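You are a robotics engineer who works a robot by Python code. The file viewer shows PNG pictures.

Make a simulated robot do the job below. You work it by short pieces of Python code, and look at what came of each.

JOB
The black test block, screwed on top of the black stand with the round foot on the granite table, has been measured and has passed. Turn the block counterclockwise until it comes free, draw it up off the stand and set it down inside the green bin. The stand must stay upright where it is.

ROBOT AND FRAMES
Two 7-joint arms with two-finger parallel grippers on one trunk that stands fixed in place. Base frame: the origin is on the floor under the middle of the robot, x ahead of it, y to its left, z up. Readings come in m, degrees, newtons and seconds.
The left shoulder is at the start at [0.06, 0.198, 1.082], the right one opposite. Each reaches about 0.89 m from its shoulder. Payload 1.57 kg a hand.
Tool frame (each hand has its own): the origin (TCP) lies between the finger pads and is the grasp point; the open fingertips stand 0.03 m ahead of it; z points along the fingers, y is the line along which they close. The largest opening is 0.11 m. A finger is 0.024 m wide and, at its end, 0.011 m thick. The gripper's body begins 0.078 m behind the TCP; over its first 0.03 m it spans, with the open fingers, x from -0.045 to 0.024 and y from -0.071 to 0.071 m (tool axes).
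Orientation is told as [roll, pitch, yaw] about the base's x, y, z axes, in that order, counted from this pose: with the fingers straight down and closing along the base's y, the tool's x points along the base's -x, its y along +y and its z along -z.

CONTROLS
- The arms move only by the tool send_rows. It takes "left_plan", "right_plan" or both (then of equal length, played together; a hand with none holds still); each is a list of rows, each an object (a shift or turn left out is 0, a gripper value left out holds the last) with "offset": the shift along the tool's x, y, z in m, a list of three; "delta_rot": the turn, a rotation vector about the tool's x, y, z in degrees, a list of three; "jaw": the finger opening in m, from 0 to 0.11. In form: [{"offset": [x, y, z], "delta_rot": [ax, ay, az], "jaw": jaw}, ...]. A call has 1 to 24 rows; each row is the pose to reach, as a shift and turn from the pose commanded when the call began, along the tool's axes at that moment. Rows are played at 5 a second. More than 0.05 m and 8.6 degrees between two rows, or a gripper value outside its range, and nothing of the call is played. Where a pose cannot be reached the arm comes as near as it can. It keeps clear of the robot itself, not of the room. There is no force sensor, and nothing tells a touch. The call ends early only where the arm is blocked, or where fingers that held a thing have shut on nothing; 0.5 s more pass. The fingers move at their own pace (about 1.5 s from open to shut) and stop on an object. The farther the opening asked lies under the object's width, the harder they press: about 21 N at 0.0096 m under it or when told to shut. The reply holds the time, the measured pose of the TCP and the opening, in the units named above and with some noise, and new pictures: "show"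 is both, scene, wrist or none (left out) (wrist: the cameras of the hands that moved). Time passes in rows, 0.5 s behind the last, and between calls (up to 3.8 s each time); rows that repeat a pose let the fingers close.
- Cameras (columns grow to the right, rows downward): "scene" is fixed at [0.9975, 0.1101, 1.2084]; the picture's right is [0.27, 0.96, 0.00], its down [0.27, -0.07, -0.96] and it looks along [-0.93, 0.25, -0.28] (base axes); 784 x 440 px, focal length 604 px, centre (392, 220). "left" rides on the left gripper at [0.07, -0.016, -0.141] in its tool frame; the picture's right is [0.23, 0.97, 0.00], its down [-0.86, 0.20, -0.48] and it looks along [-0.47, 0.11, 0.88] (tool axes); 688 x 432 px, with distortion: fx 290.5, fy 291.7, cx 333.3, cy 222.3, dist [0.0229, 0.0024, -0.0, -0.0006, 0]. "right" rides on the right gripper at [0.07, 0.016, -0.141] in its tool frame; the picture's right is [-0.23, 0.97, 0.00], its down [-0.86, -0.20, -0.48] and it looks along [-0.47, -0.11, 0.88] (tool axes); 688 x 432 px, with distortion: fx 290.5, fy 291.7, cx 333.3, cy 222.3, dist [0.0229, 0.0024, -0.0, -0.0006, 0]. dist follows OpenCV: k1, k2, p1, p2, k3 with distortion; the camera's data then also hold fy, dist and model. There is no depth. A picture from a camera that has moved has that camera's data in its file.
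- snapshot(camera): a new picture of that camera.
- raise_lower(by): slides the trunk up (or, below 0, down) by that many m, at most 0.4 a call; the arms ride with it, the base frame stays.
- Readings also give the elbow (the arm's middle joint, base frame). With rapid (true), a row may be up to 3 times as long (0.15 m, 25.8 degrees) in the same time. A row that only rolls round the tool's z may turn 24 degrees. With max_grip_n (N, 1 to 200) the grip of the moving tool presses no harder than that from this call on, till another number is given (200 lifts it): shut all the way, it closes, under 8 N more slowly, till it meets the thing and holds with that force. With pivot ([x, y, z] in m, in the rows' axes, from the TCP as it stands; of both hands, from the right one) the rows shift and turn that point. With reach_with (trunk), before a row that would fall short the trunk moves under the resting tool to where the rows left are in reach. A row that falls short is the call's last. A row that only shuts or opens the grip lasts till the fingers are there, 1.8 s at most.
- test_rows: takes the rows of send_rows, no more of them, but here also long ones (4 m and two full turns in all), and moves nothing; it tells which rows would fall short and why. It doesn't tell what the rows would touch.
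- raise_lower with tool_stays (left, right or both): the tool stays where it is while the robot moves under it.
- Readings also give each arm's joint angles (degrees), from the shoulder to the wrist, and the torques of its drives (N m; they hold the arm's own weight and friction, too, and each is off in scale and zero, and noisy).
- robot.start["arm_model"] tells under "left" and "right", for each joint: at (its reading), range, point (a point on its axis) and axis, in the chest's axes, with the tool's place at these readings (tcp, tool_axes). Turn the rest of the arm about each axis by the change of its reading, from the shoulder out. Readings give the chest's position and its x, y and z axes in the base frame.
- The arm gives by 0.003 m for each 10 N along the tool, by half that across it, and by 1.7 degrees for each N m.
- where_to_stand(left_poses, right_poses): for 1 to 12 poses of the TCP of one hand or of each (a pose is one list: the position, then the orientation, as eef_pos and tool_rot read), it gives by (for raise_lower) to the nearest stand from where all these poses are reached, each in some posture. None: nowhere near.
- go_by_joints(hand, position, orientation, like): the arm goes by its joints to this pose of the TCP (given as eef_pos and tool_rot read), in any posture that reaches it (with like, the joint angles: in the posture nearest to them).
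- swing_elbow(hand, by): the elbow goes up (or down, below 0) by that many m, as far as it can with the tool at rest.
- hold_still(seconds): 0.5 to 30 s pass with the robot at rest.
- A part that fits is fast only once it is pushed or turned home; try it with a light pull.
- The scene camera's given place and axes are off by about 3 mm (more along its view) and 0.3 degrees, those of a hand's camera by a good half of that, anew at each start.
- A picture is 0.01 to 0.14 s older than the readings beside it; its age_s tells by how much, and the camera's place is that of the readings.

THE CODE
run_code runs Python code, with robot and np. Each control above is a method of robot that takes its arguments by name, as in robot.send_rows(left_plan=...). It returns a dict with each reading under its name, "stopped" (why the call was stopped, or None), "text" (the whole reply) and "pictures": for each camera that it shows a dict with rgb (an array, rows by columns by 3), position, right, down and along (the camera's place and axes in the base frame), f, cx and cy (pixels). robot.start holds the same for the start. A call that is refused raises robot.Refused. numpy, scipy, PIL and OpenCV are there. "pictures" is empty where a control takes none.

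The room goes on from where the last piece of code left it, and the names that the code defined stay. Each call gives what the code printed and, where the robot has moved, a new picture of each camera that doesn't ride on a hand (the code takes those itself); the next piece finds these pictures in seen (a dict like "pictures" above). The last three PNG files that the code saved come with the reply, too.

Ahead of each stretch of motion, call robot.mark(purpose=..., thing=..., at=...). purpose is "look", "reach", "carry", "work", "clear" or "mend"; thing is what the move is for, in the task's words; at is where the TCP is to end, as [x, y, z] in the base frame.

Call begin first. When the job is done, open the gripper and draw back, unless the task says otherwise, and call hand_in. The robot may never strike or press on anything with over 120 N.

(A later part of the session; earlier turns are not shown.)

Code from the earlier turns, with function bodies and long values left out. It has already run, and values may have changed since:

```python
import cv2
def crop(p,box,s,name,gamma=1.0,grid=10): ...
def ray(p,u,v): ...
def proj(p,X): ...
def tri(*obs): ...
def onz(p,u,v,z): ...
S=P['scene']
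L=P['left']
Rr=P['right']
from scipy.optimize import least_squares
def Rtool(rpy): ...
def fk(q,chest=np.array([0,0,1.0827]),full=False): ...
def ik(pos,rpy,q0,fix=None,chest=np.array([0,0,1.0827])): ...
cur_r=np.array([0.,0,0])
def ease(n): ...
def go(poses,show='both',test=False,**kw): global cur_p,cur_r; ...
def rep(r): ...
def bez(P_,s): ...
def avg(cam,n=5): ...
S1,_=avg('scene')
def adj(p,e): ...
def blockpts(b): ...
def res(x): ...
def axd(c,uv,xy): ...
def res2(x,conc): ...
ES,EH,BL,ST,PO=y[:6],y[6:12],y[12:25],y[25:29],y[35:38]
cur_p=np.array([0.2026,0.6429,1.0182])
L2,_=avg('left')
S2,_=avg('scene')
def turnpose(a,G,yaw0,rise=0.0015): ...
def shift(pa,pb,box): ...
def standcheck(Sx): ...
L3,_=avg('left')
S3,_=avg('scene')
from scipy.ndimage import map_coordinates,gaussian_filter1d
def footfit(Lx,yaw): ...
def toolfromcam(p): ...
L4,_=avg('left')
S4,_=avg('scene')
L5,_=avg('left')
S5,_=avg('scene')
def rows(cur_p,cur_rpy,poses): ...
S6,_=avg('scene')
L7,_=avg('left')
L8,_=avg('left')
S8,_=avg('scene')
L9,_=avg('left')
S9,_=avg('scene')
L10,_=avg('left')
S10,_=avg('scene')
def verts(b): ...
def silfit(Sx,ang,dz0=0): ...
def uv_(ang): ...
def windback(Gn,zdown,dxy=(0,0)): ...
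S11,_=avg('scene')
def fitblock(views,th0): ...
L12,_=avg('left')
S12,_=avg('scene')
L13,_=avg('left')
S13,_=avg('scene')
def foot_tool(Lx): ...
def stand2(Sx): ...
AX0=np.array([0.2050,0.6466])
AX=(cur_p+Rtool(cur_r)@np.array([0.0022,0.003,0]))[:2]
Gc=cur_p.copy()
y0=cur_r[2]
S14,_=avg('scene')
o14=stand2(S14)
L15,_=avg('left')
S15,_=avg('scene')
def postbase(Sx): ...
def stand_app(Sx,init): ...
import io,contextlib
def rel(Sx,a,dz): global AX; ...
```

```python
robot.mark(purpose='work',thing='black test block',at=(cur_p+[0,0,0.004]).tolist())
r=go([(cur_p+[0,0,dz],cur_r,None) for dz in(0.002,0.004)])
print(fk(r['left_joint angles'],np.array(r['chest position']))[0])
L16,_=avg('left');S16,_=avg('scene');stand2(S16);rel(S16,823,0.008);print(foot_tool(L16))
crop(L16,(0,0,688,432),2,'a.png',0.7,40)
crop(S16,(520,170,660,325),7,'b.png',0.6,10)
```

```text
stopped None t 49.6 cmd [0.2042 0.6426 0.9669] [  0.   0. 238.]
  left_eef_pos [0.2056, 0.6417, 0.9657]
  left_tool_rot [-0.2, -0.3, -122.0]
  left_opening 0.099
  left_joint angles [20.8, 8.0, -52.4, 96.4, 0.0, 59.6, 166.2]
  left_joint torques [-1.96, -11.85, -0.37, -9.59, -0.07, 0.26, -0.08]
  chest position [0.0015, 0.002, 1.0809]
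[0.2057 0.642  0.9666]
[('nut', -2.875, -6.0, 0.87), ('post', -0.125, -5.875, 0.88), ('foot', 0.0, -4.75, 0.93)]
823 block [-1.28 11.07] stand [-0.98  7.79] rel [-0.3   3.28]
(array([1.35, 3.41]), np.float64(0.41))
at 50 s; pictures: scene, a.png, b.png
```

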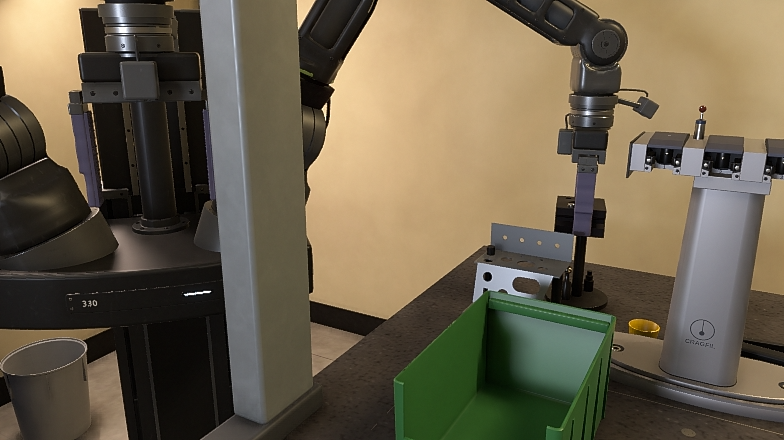

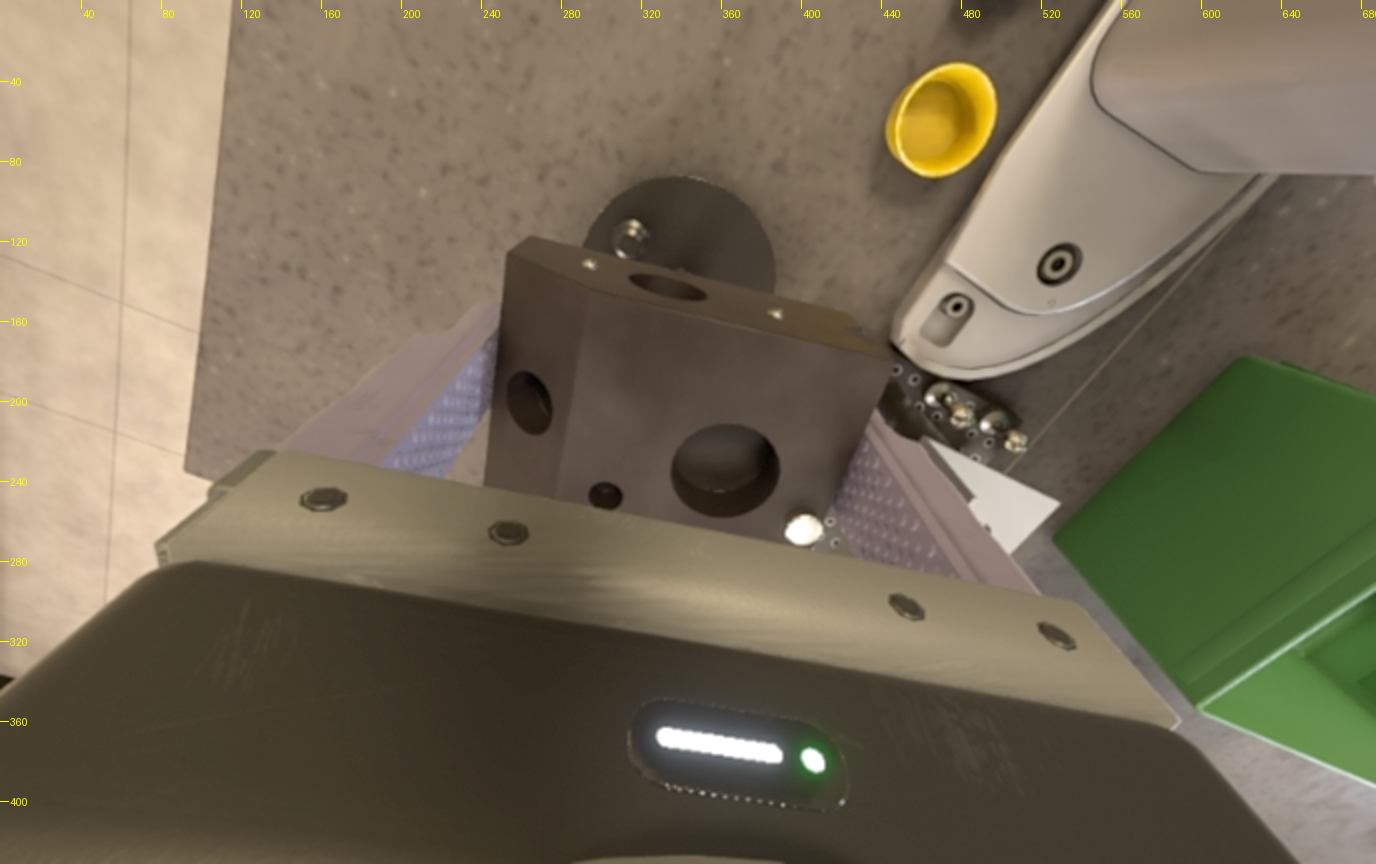

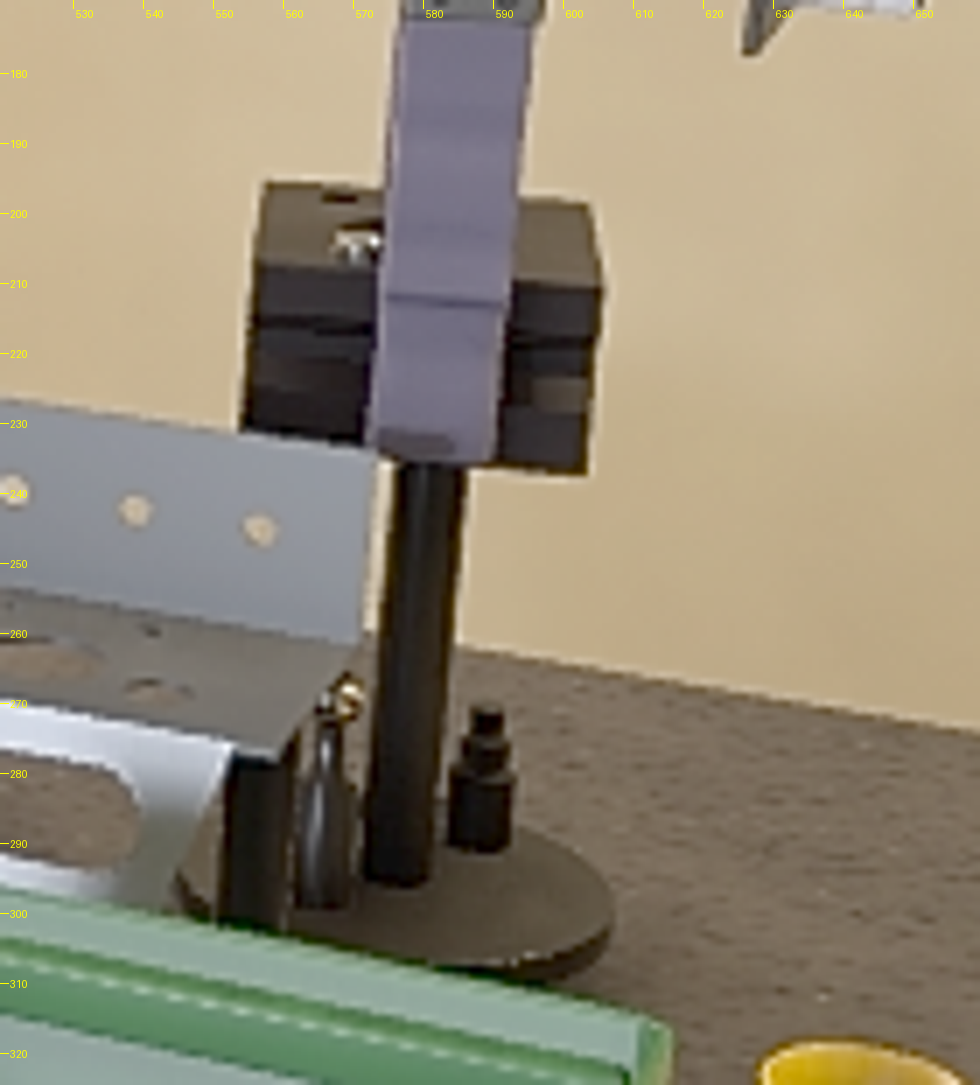

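```python
axc=cur_p+Rtool(cur_r)@np.array([0.0022,0.003,0])+[-0.0038,0.0038,0]
Pd=axc-Rtool([0,0,228])@np.array([0.0022,0.003,0]);Pd[2]=0.955
AX=AX0.copy()
G4=np.r_[AX+0.0055*uv_(813)[1],0.957]
xy=Pd[:2];y0=228;o=[0,0,y0];y1=y0-270
poses=[(np.r_[(cur_p[:2]+xy)/2,0.9655],[0,0,233],None),(np.r_[xy,0.9625],o,None),(np.r_[xy,0.958],o,None),(Pd,o,None),(Pd,o,0.11),
   (np.r_[xy,0.965],o,None),(np.r_[xy,0.984],o,None),(np.r_[xy,1.001],o,None),(np.r_[xy,1.008],[0,0,y0-3],None),(np.r_[G4[:2],1.009],[0,0,y0-11],None)]
poses+=[(np.r_[G4[:2],1.009],[0,0,y_],None) for y_ in list(np.linspace(y0-27,y1+15,11))+[y1+4,y1]]
robot.mark(purpose='reach',thing='black test block',at=G4.tolist())
r=go(poses);print(fk(r['left_joint angles'],np.array(r['chest position']))[0])
L17,_=avg('left',8);S17,_=avg('scene');stand2(S17);rel(S17,813,0.002);print(footfit(L17,-42),toolfromcam(L17))
crop(L17,(255,70,445,260),6,'a.png',0.7,10)
crop(S17,(520,170,660,325),7,'b.png',0.6,10)
```

```text
stopped None t 54.8 cmd [0.2013 0.6425 1.009 ] [  0.   0. -42.]
  left_eef_pos [0.2023, 0.6421, 1.008]
  left_tool_rot [-0.1, -0.2, -42.3]
  left_opening 0.1099
  left_joint angles [31.1, 2.9, -38.8, 93.0, -5.5, 66.1, -110.5]
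  left_joint torques [-0.75, -9.29, 0.74, -6.72, 0.06, 0.18, -0.11]
  chest position [0.0006, 0.002, 1.0821]
[0.2019 0.6425 1.0095]
[('nut', 0.375, -0.125, 0.97), ('post', 0.875, -0.125, 0.97), ('foot', 0.75, 0.0, 0.95)]
813 block [0.89 2.45] stand [0.8  0.15] rel [0.09 2.3 ]
(array([0.2046, 0.649 ]), np.float64(0.0036617643664897865)) (array([0.2004, 0.6425, 1.0065]), array([ -0.1018,   0.0093, -42.3151]))
at 55 s; pictures: scene, a.png, b.png
```

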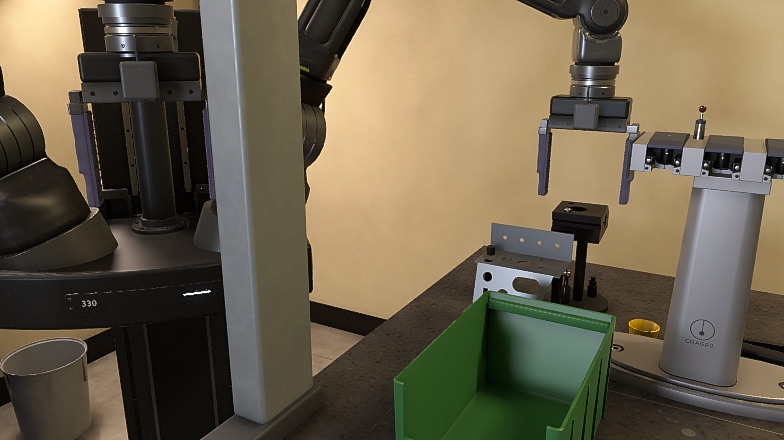

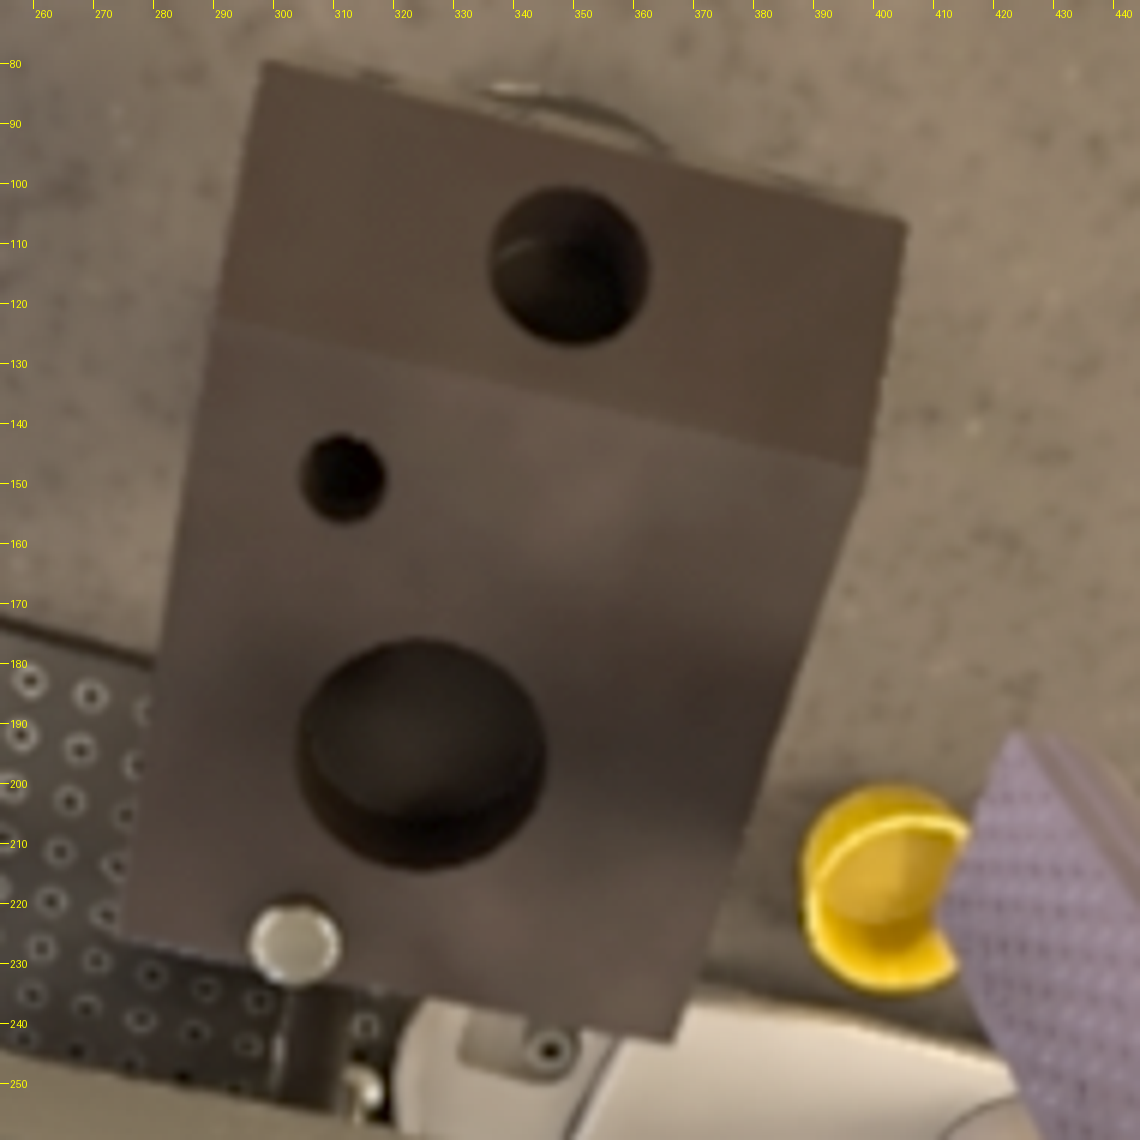

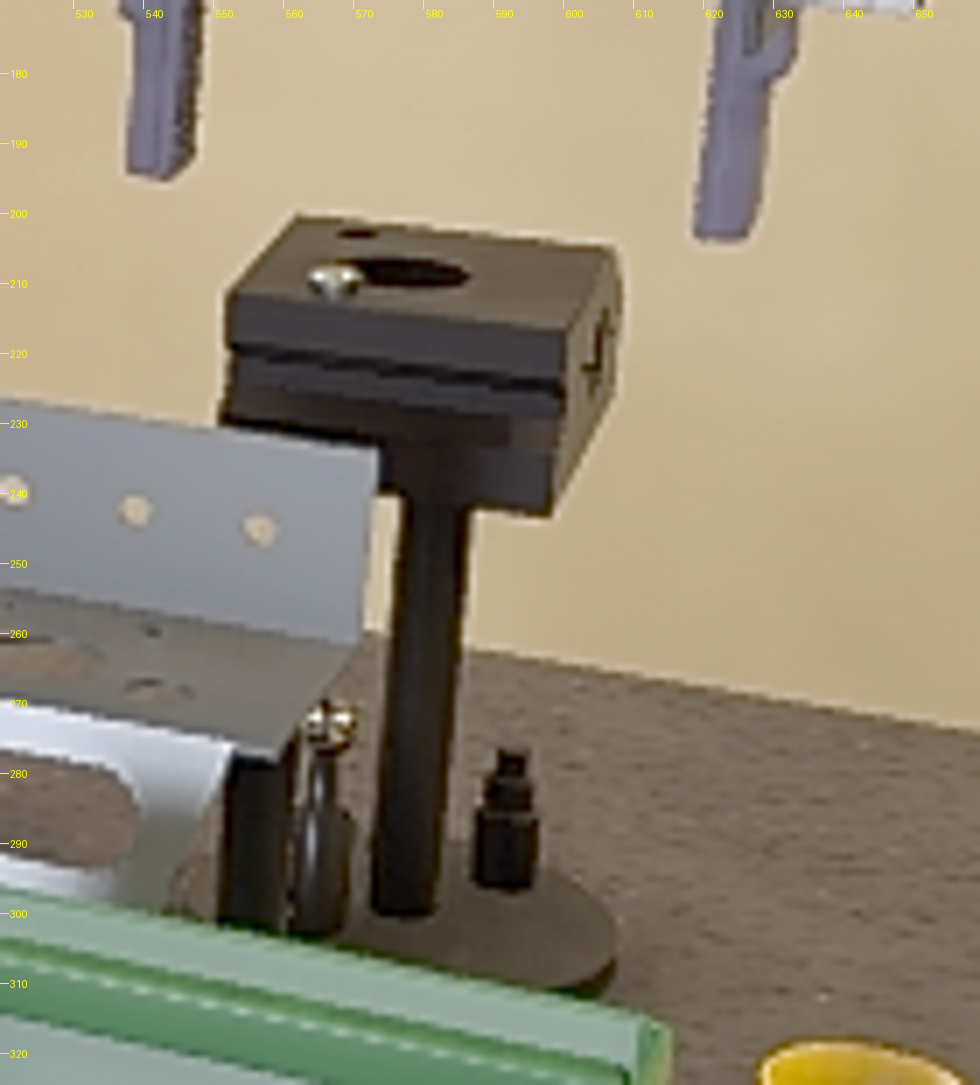

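```python
def block_tool(oL,th0):
    c,th,e=fitblock([(adj(L12,EH),oL)],th0-33);t,rp=toolfromcam(L12)
    return np.round(Rtool(rp).T@(c-t)*1000,2),round(th-rp[2],2),round(e,2)
print('g1',block_tool({'tbl':(246.3,108),'tbr':(411,149.3),'cbr':(445.6,151.2),'tfr':(368.5,266.5),'small':(372.2,176.3),'bighole':(305,191)},90))
print('g2',block_tool({'tfl':(278.3,107),'tbl':(433,146.3),'small':(361.2,248.8),'bighole':(349,193.7)},0))
print('g3',block_tool({'tfl':(446.8,181),'cfr':(252.6,126.3),'small':(302.3,247.4),'bighole':(362,235.5)},270))
oL={'cbr':(298.3,79.5),'cfr':(405.8,106.3),'tfr':(398.5,148),'tbr':(290,123),'tfl':(367,243.3),'tbl':(273.8,224.8),'small':(311.7,149),'bighole':(324.7,195.8)}
c,th,e=fitblock([(adj(L17,EH),oL)],138);t,rp=toolfromcam(L17);u_,v_=uv_(th-45)
print(c,th,e,'axis rel. to TCP',c[:2]-0.0033*u_-0.0055*v_-t[:2])
AX=np.array([0.2052,0.6474]);G4=np.r_[AX+0.0054*uv_(813)[1],0.9575];o=[0,0,-42]
poses=[(cur_p+(G4-cur_p)*s,o,0.11-0.02*s) for s in ease(5)]+[(G4,o,0.05)]
robot.mark(purpose='reach',thing='black test block',at=G4.tolist())
r=go(poses)
print(fk(r['left_joint angles'],np.array(r['chest position']))[0])
L18,_=avg('left');S18,_=avg('scene');stand2(S18);print(foot_tool(L18))
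crop(L18,(240,70,460,280),5,'a.png',0.7,10)
```

```text
g1 (array([ 6.08,  0.46, -7.26]), np.float64(90.18), np.float64(1.11))
g2 (array([-3.43,  0.02, -7.73]), np.float64(-0.27), np.float64(0.2))
g3 (array([-4.45,  0.23, -7.11]), np.float64(270.13), np.float64(0.54))
[0.1978 0.6457 0.96  ] 138.17154757559828 0.5407896875410573 axis rel. to TCP [0.0036 0.0051]
stopped None t 57.0 cmd [0.2016 0.6434 0.9575] [  0.   0. -42.]
  left_eef_pos [0.202, 0.6427, 0.9559]
  left_tool_rot [-0.2, 0.0, -41.8]
  left_opening 0.0722
  left_joint angles [33.3, 7.6, -39.4, 97.1, -1.7, 58.1, -112.8]
  left_joint torques [-1.36, -11.12, 0.08, -6.38, -0.01, -0.2, -0.09]
  chest position [0.0006, 0.002, 1.0821]
[0.2019 0.6427 0.9564]
[('nut', 0.5, -0.25, 0.97), ('post', 0.875, -0.125, 0.98), ('foot', 0.75, 0.0, 0.96)]
(array([1.26, 6.14]), np.float64(3.7))
at 57 s; pictures: scene, a.png
```

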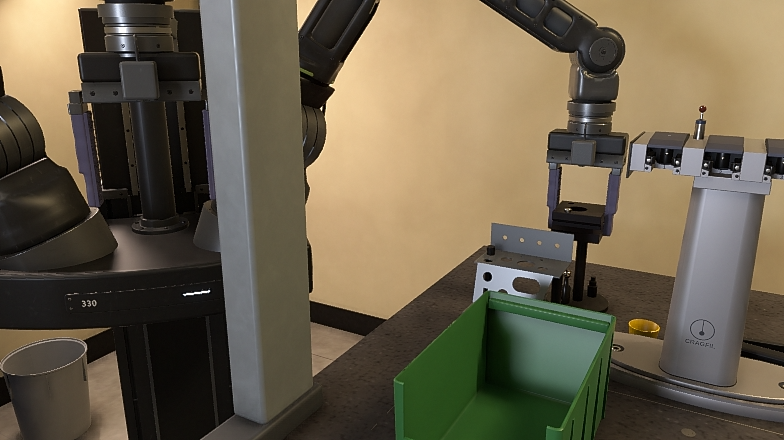

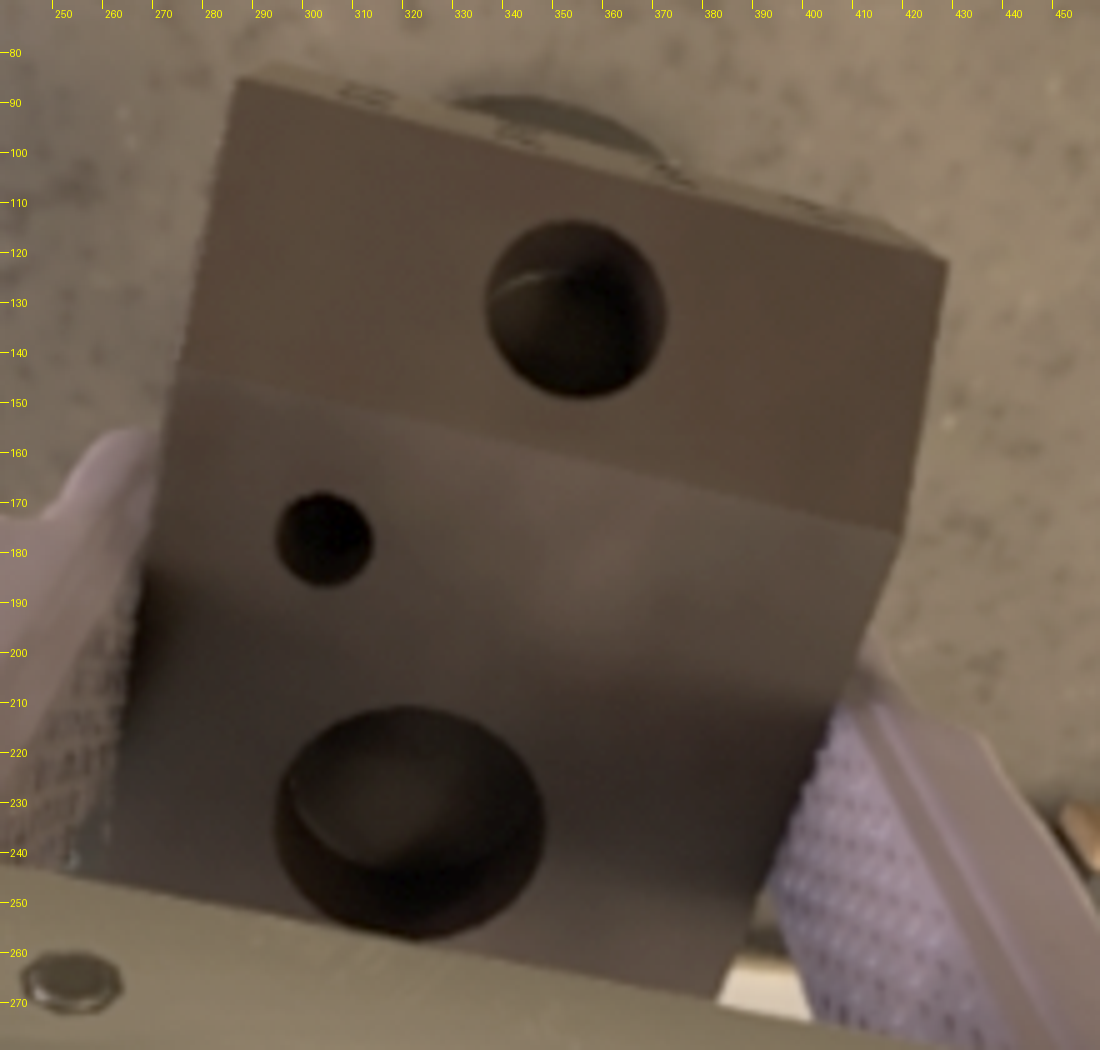

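```python
b4=block_tool({'cbr':(286.5,85),'cfr':(429.5,122),'tfr':(420,176.6),'tbr':(275,144),'small':(304.5,177.4),'bighole':(321.5,235)},180);print(b4)
px=float(np.clip((b4[0][0]-3.3)/1000,-0.002,0.002));PIV=np.array([px,0.0058,0]);print(PIV)
AX=(cur_p+Rtool(cur_r)@PIV)[:2];G4=cur_p.copy();print(AX)
robot.mark(purpose='work',thing='black test block',at=turnpose(148,G4,-42,0.0012)[0].tolist())
r=go([turnpose(a,G4,-42,0.0012) for a in np.linspace(4,148,18)])
print(fk(r['left_joint angles'],np.array(r['chest position']))[0])
L19,_=avg('left');S19,_=avg('scene');stand2(S19);rel(S19,961,0.003)
crop(L19,(240,70,460,280),5,'a.png',0.7,10)
crop(S19,(520,170,660,325),7,'b.png',0.6,10)
```

```text
(array([ 3.95,  0.63, -6.76]), np.float64(180.26), np.float64(0.7))
[0.0007 0.0058 0.    ]
[0.205  0.6481]
stopped None t 61.0 cmd [0.2104 0.6504 0.958 ] [  0.   0. 106.]
  left_eef_pos [0.2104, 0.6512, 0.9567]
  left_tool_rot [0.2, -0.1, 106.1]
  left_opening 0.0721
  left_joint angles [17.8, 12.8, -58.5, 94.6, 6.1, 59.2, 30.1]
  left_joint torques [-3.39, -8.8, 0.27, -7.21, 0.52, 0.21, -0.07]
  chest position [0.0014, 0.0015, 1.08]
[0.2109 0.6502 0.9566]
[('nut', -0.25, -0.375, 0.98), ('post', 0.25, 0.0, 0.97), ('foot', 0.25, -0.125, 0.97)]
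961 block [0.57 2.3 ] stand [ 0.21 -0.04] rel [0.36 2.34]
at 61 s; pictures: scene, a.png, b.png
```

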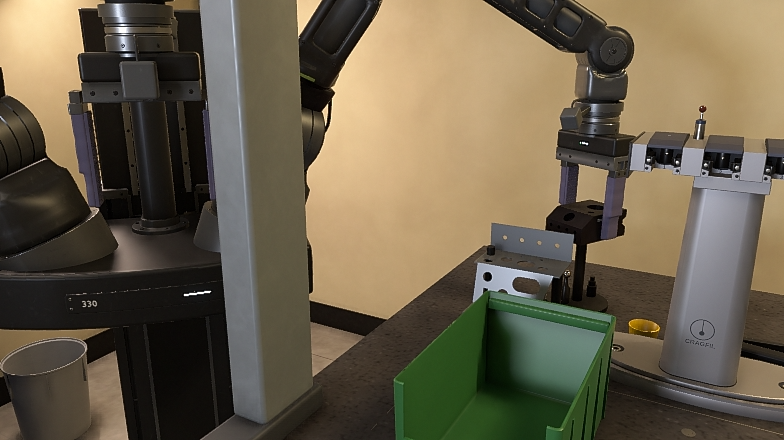

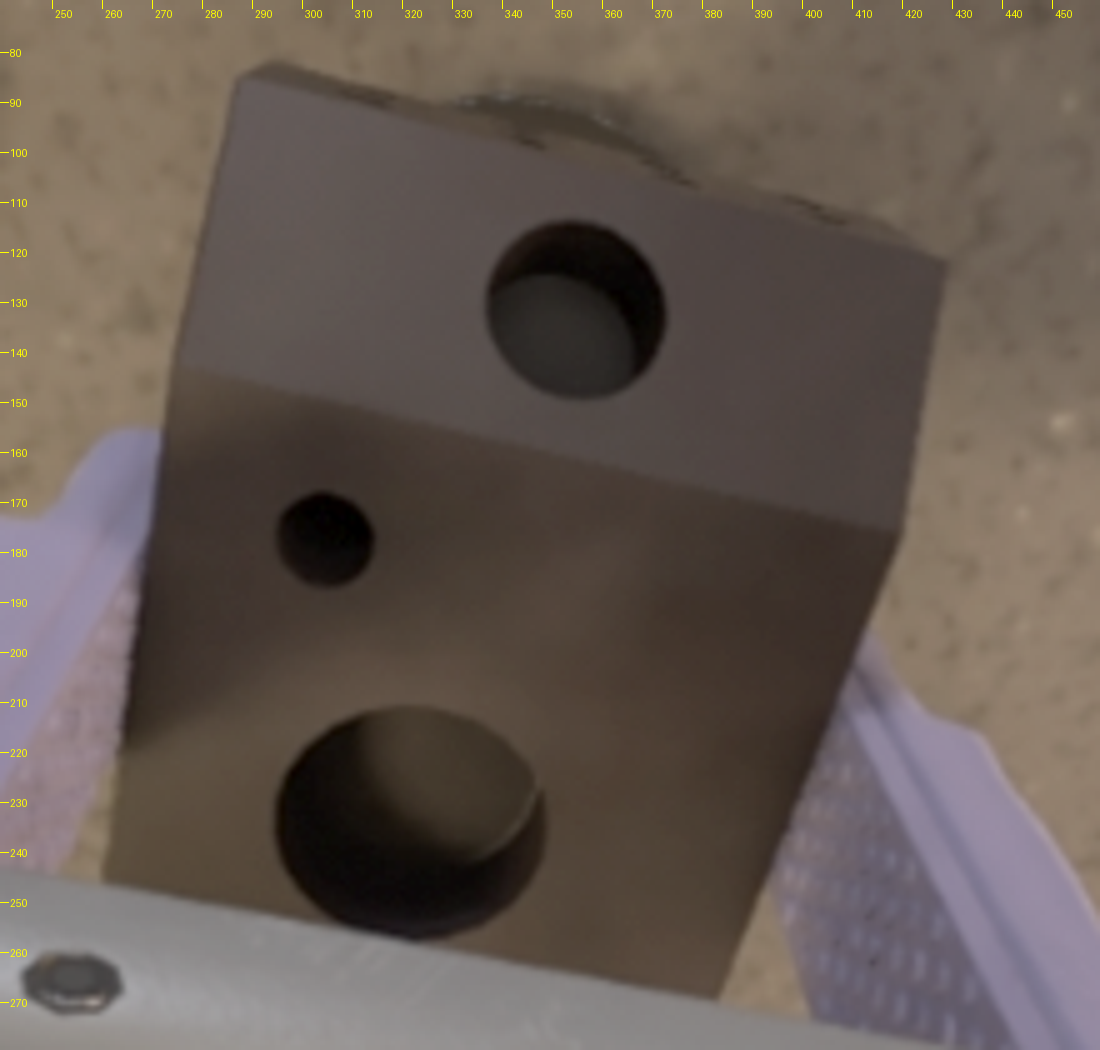

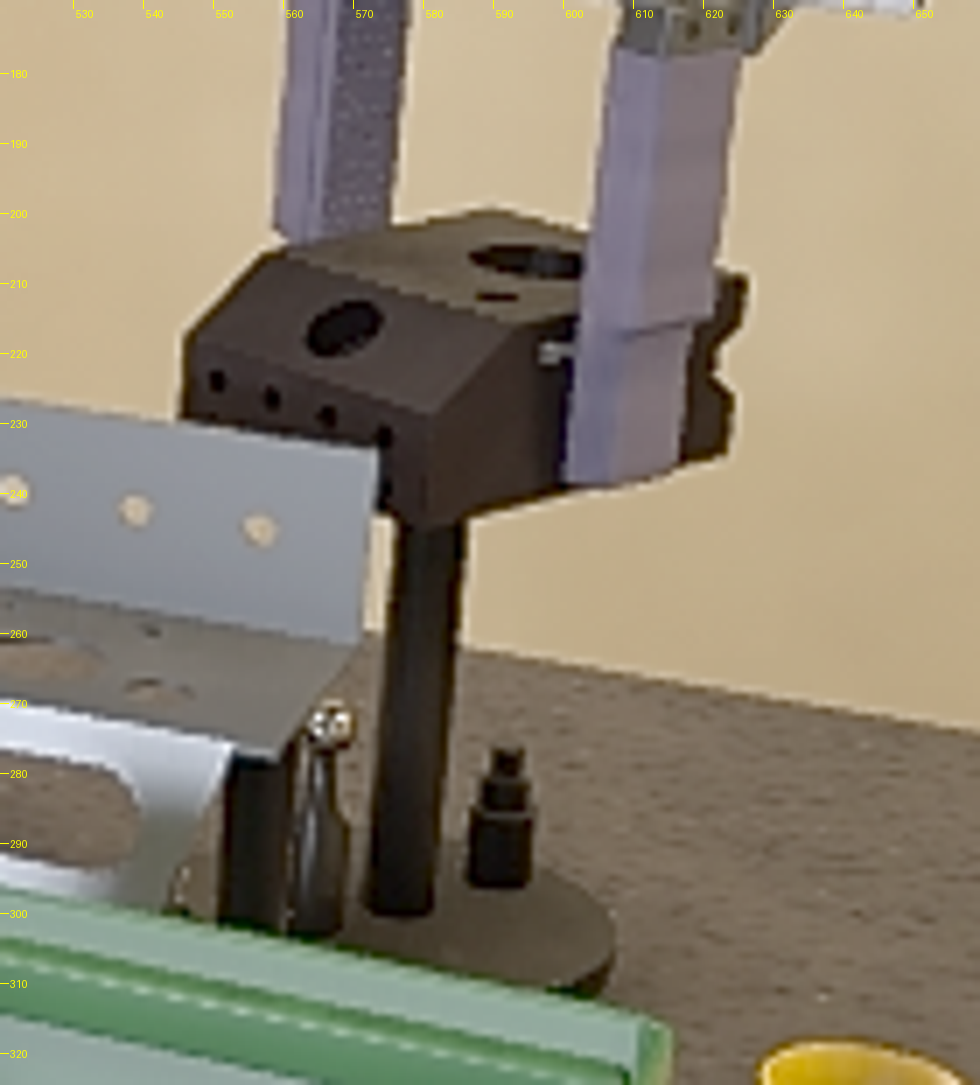

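```python
poses=[turnpose(a,G4,-42,0.0012) for a in np.linspace(148,286,18)[1:]]
pe,oe,_=poses[-1]
robot.mark(purpose='work',thing='black test block',at=(pe+[0,0,0.007]).tolist())
poses+=[(pe+[0,0,dz],oe,None) for dz in(0.0003,0.004,0.007)]
r=go(poses);print(r['left_elbow'])
print(fk(r['left_joint angles'],np.array(r['chest position']))[0])
L20,_=avg('left');S20,_=avg('scene');stand2(S20);rel(S20,1099,0.008)
crop(L20,(0,0,688,432),2,'a.png',0.7,40)
crop(S20,(520,170,660,325),7,'b.png',0.6,10)
```

```text
stopped None t 65.2 cmd [0.1995 0.6501 0.9655] [  0.   0. 244.]
  left_eef_pos [0.2003, 0.6507, 0.9614]
  left_tool_rot [0.0, -0.2, -116.0]
  left_opening 0.0721
  left_joint angles [2.9, 29.1, -89.1, 95.0, 30.8, 65.2, 149.2]
  left_joint torques [-2.0, -8.23, -5.12, -7.6, -0.06, 0.13, -0.14]
  chest position [0.0019, 0.0016, 1.0801]
[0.2099, 0.3324, 1.3186]
[0.2001 0.65   0.9631]
[('nut', -0.375, -0.25, 0.91), ('post', 2.0, 0.375, 0.9), ('foot', 2.0, 0.75, 0.91)]
1099 block [2.44 8.75] stand [ 3.25 -0.97] rel [-0.81  9.72]
at 65 s; pictures: scene, a.png, b.png
```

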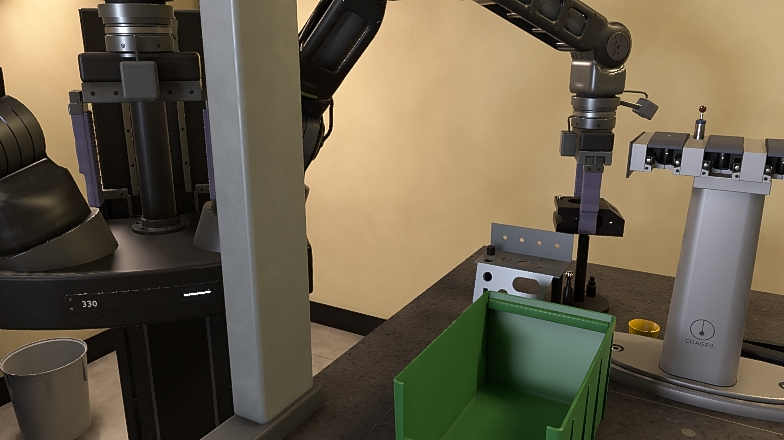

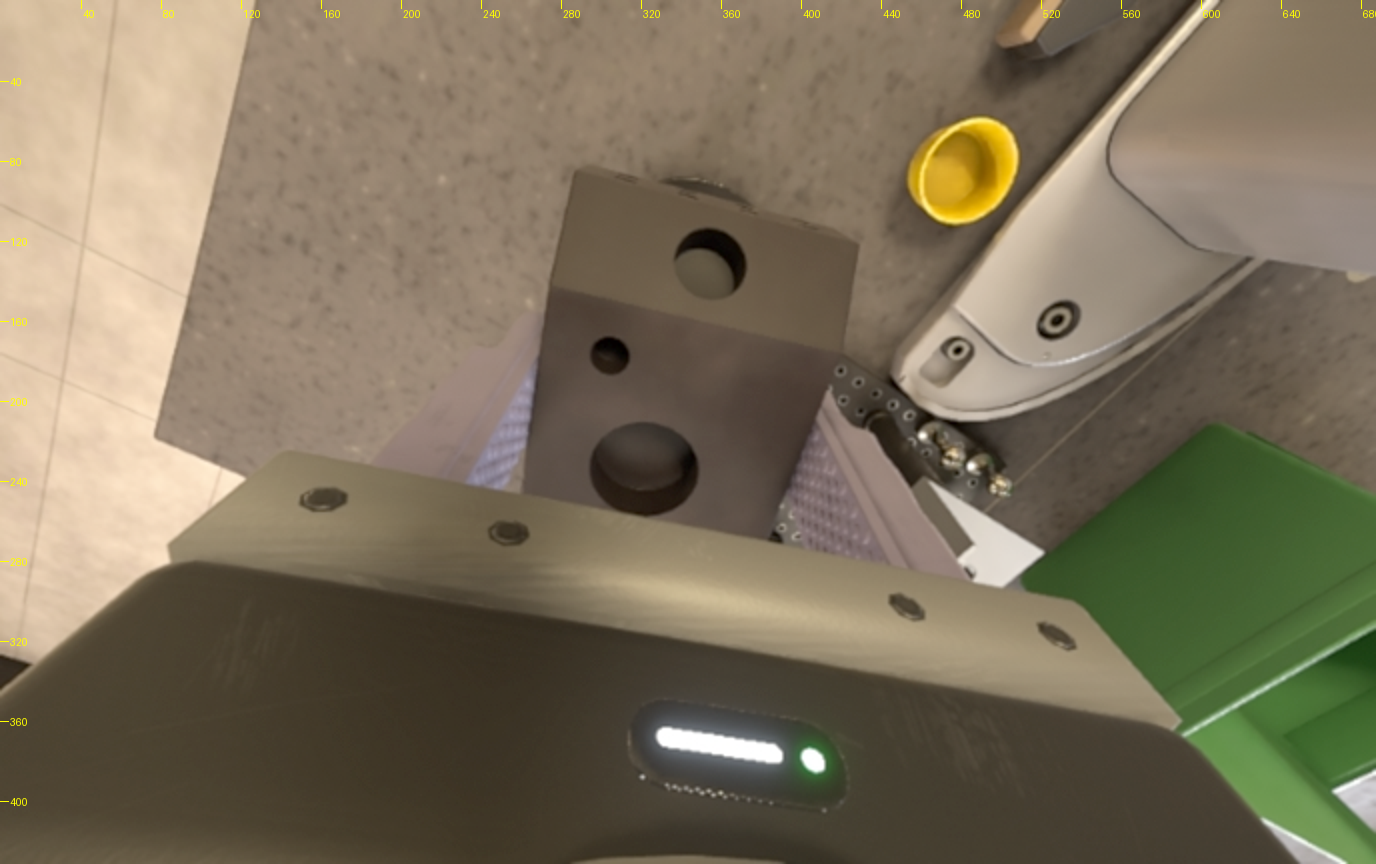

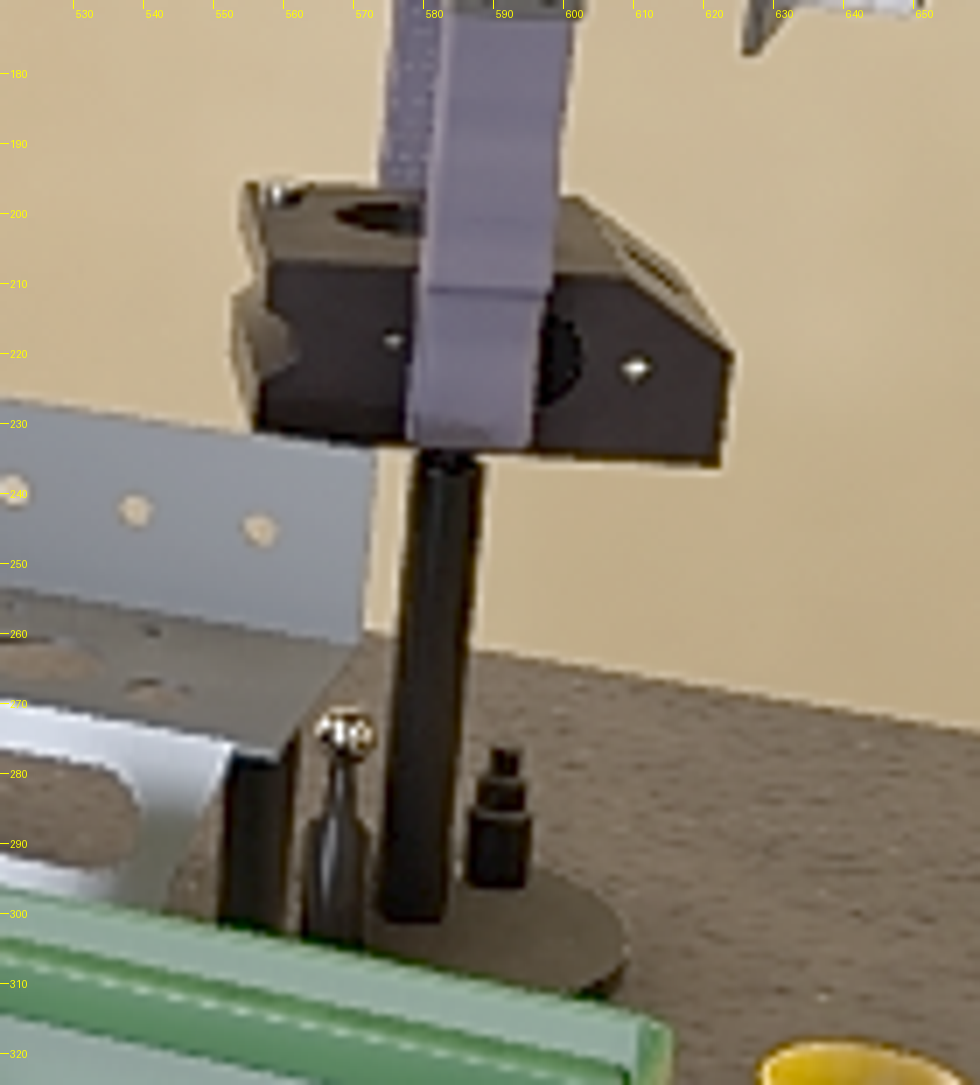

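```python
robot.mark(purpose='carry',thing='black test block',at=[float(cur_p[0]),float(cur_p[1]),1.015])
r=go([(np.r_[cur_p[:2],z],cur_r,None) for z in(0.969,0.975,0.983,0.993,1.005,1.015)]);print(r['left_elbow'])
L21,_=avg('left');S21,_=avg('scene');stand2(S21)
crop(L21,(0,0,688,432),2,'a.png',0.7,40)
crop(S21,(520,140,660,325),6,'b.png',0.6,10)
crop(S21,(385,280,625,440),6,'c.png',0.7,10)
cS=adj(S,ES);cL=adj(L,EH)
def vline(*obs):
    A=[];b=[]
    for c,u,v in obs:
        o,d=ray(c,u,v);n=np.array([-d[1],d[0]]);n/=np.linalg.norm(n);A.append(n);b.append(n@o[:2])
    return np.linalg.lstsq(np.array(A),np.array(b),rcond=None)[0]
print('col edge (scene right / right cam)',vline((cS,297,5),(cS,313,380),(Rr,450,140),(Rr,655,293)))
print('col edge (left cam / right cam)',vline((cL,5,227),(cL,170,147),(Rr,393,190),(Rr,422,253)))
print('bin corner',tri((cS,487,291),(cL,341,218.5)))
for uv in [(487,290.5),(614.5,316),(560,429),(394,378)]: print(onz(cS,*uv,0.921))
```

```text
stopped None t 66.9 cmd [0.1995 0.6501 1.015 ] [  0.   0. 244.]
  left_eef_pos [0.201, 0.6504, 1.0142]
  left_tool_rot [0.0, -0.2, -116.0]
  left_opening 0.0721
  left_joint angles [-3.3, 27.0, -96.0, 90.7, 27.7, 72.1, 151.4]
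  left_joint torques [-1.9, -5.42, -4.91, -7.41, 0.09, -0.03, -0.13]
  chest position [0.0019, 0.0016, 1.0801]
[0.199, 0.3179, 1.3311]
[('nut', -0.25, -0.375, 0.91), ('post', 2.0, 0.5, 0.9), ('foot', 1.875, 0.75, 0.91)]
col edge (scene right / right cam) [0.3831 0.1901]
col edge (left cam / right cam) [0.4079 0.0959]
bin corner (array([0.3852, 0.4016, 0.9236]), [0.00024835065252201325, 0.0002483506525219939])
[0.378  0.4053 0.921 ]
[0.4823 0.5097 0.921 ]
[0.6453 0.3459 0.921 ]
[0.5381 0.2424 0.921 ]
at 67 s; pictures: scene, a.png, b.png, c.png
```

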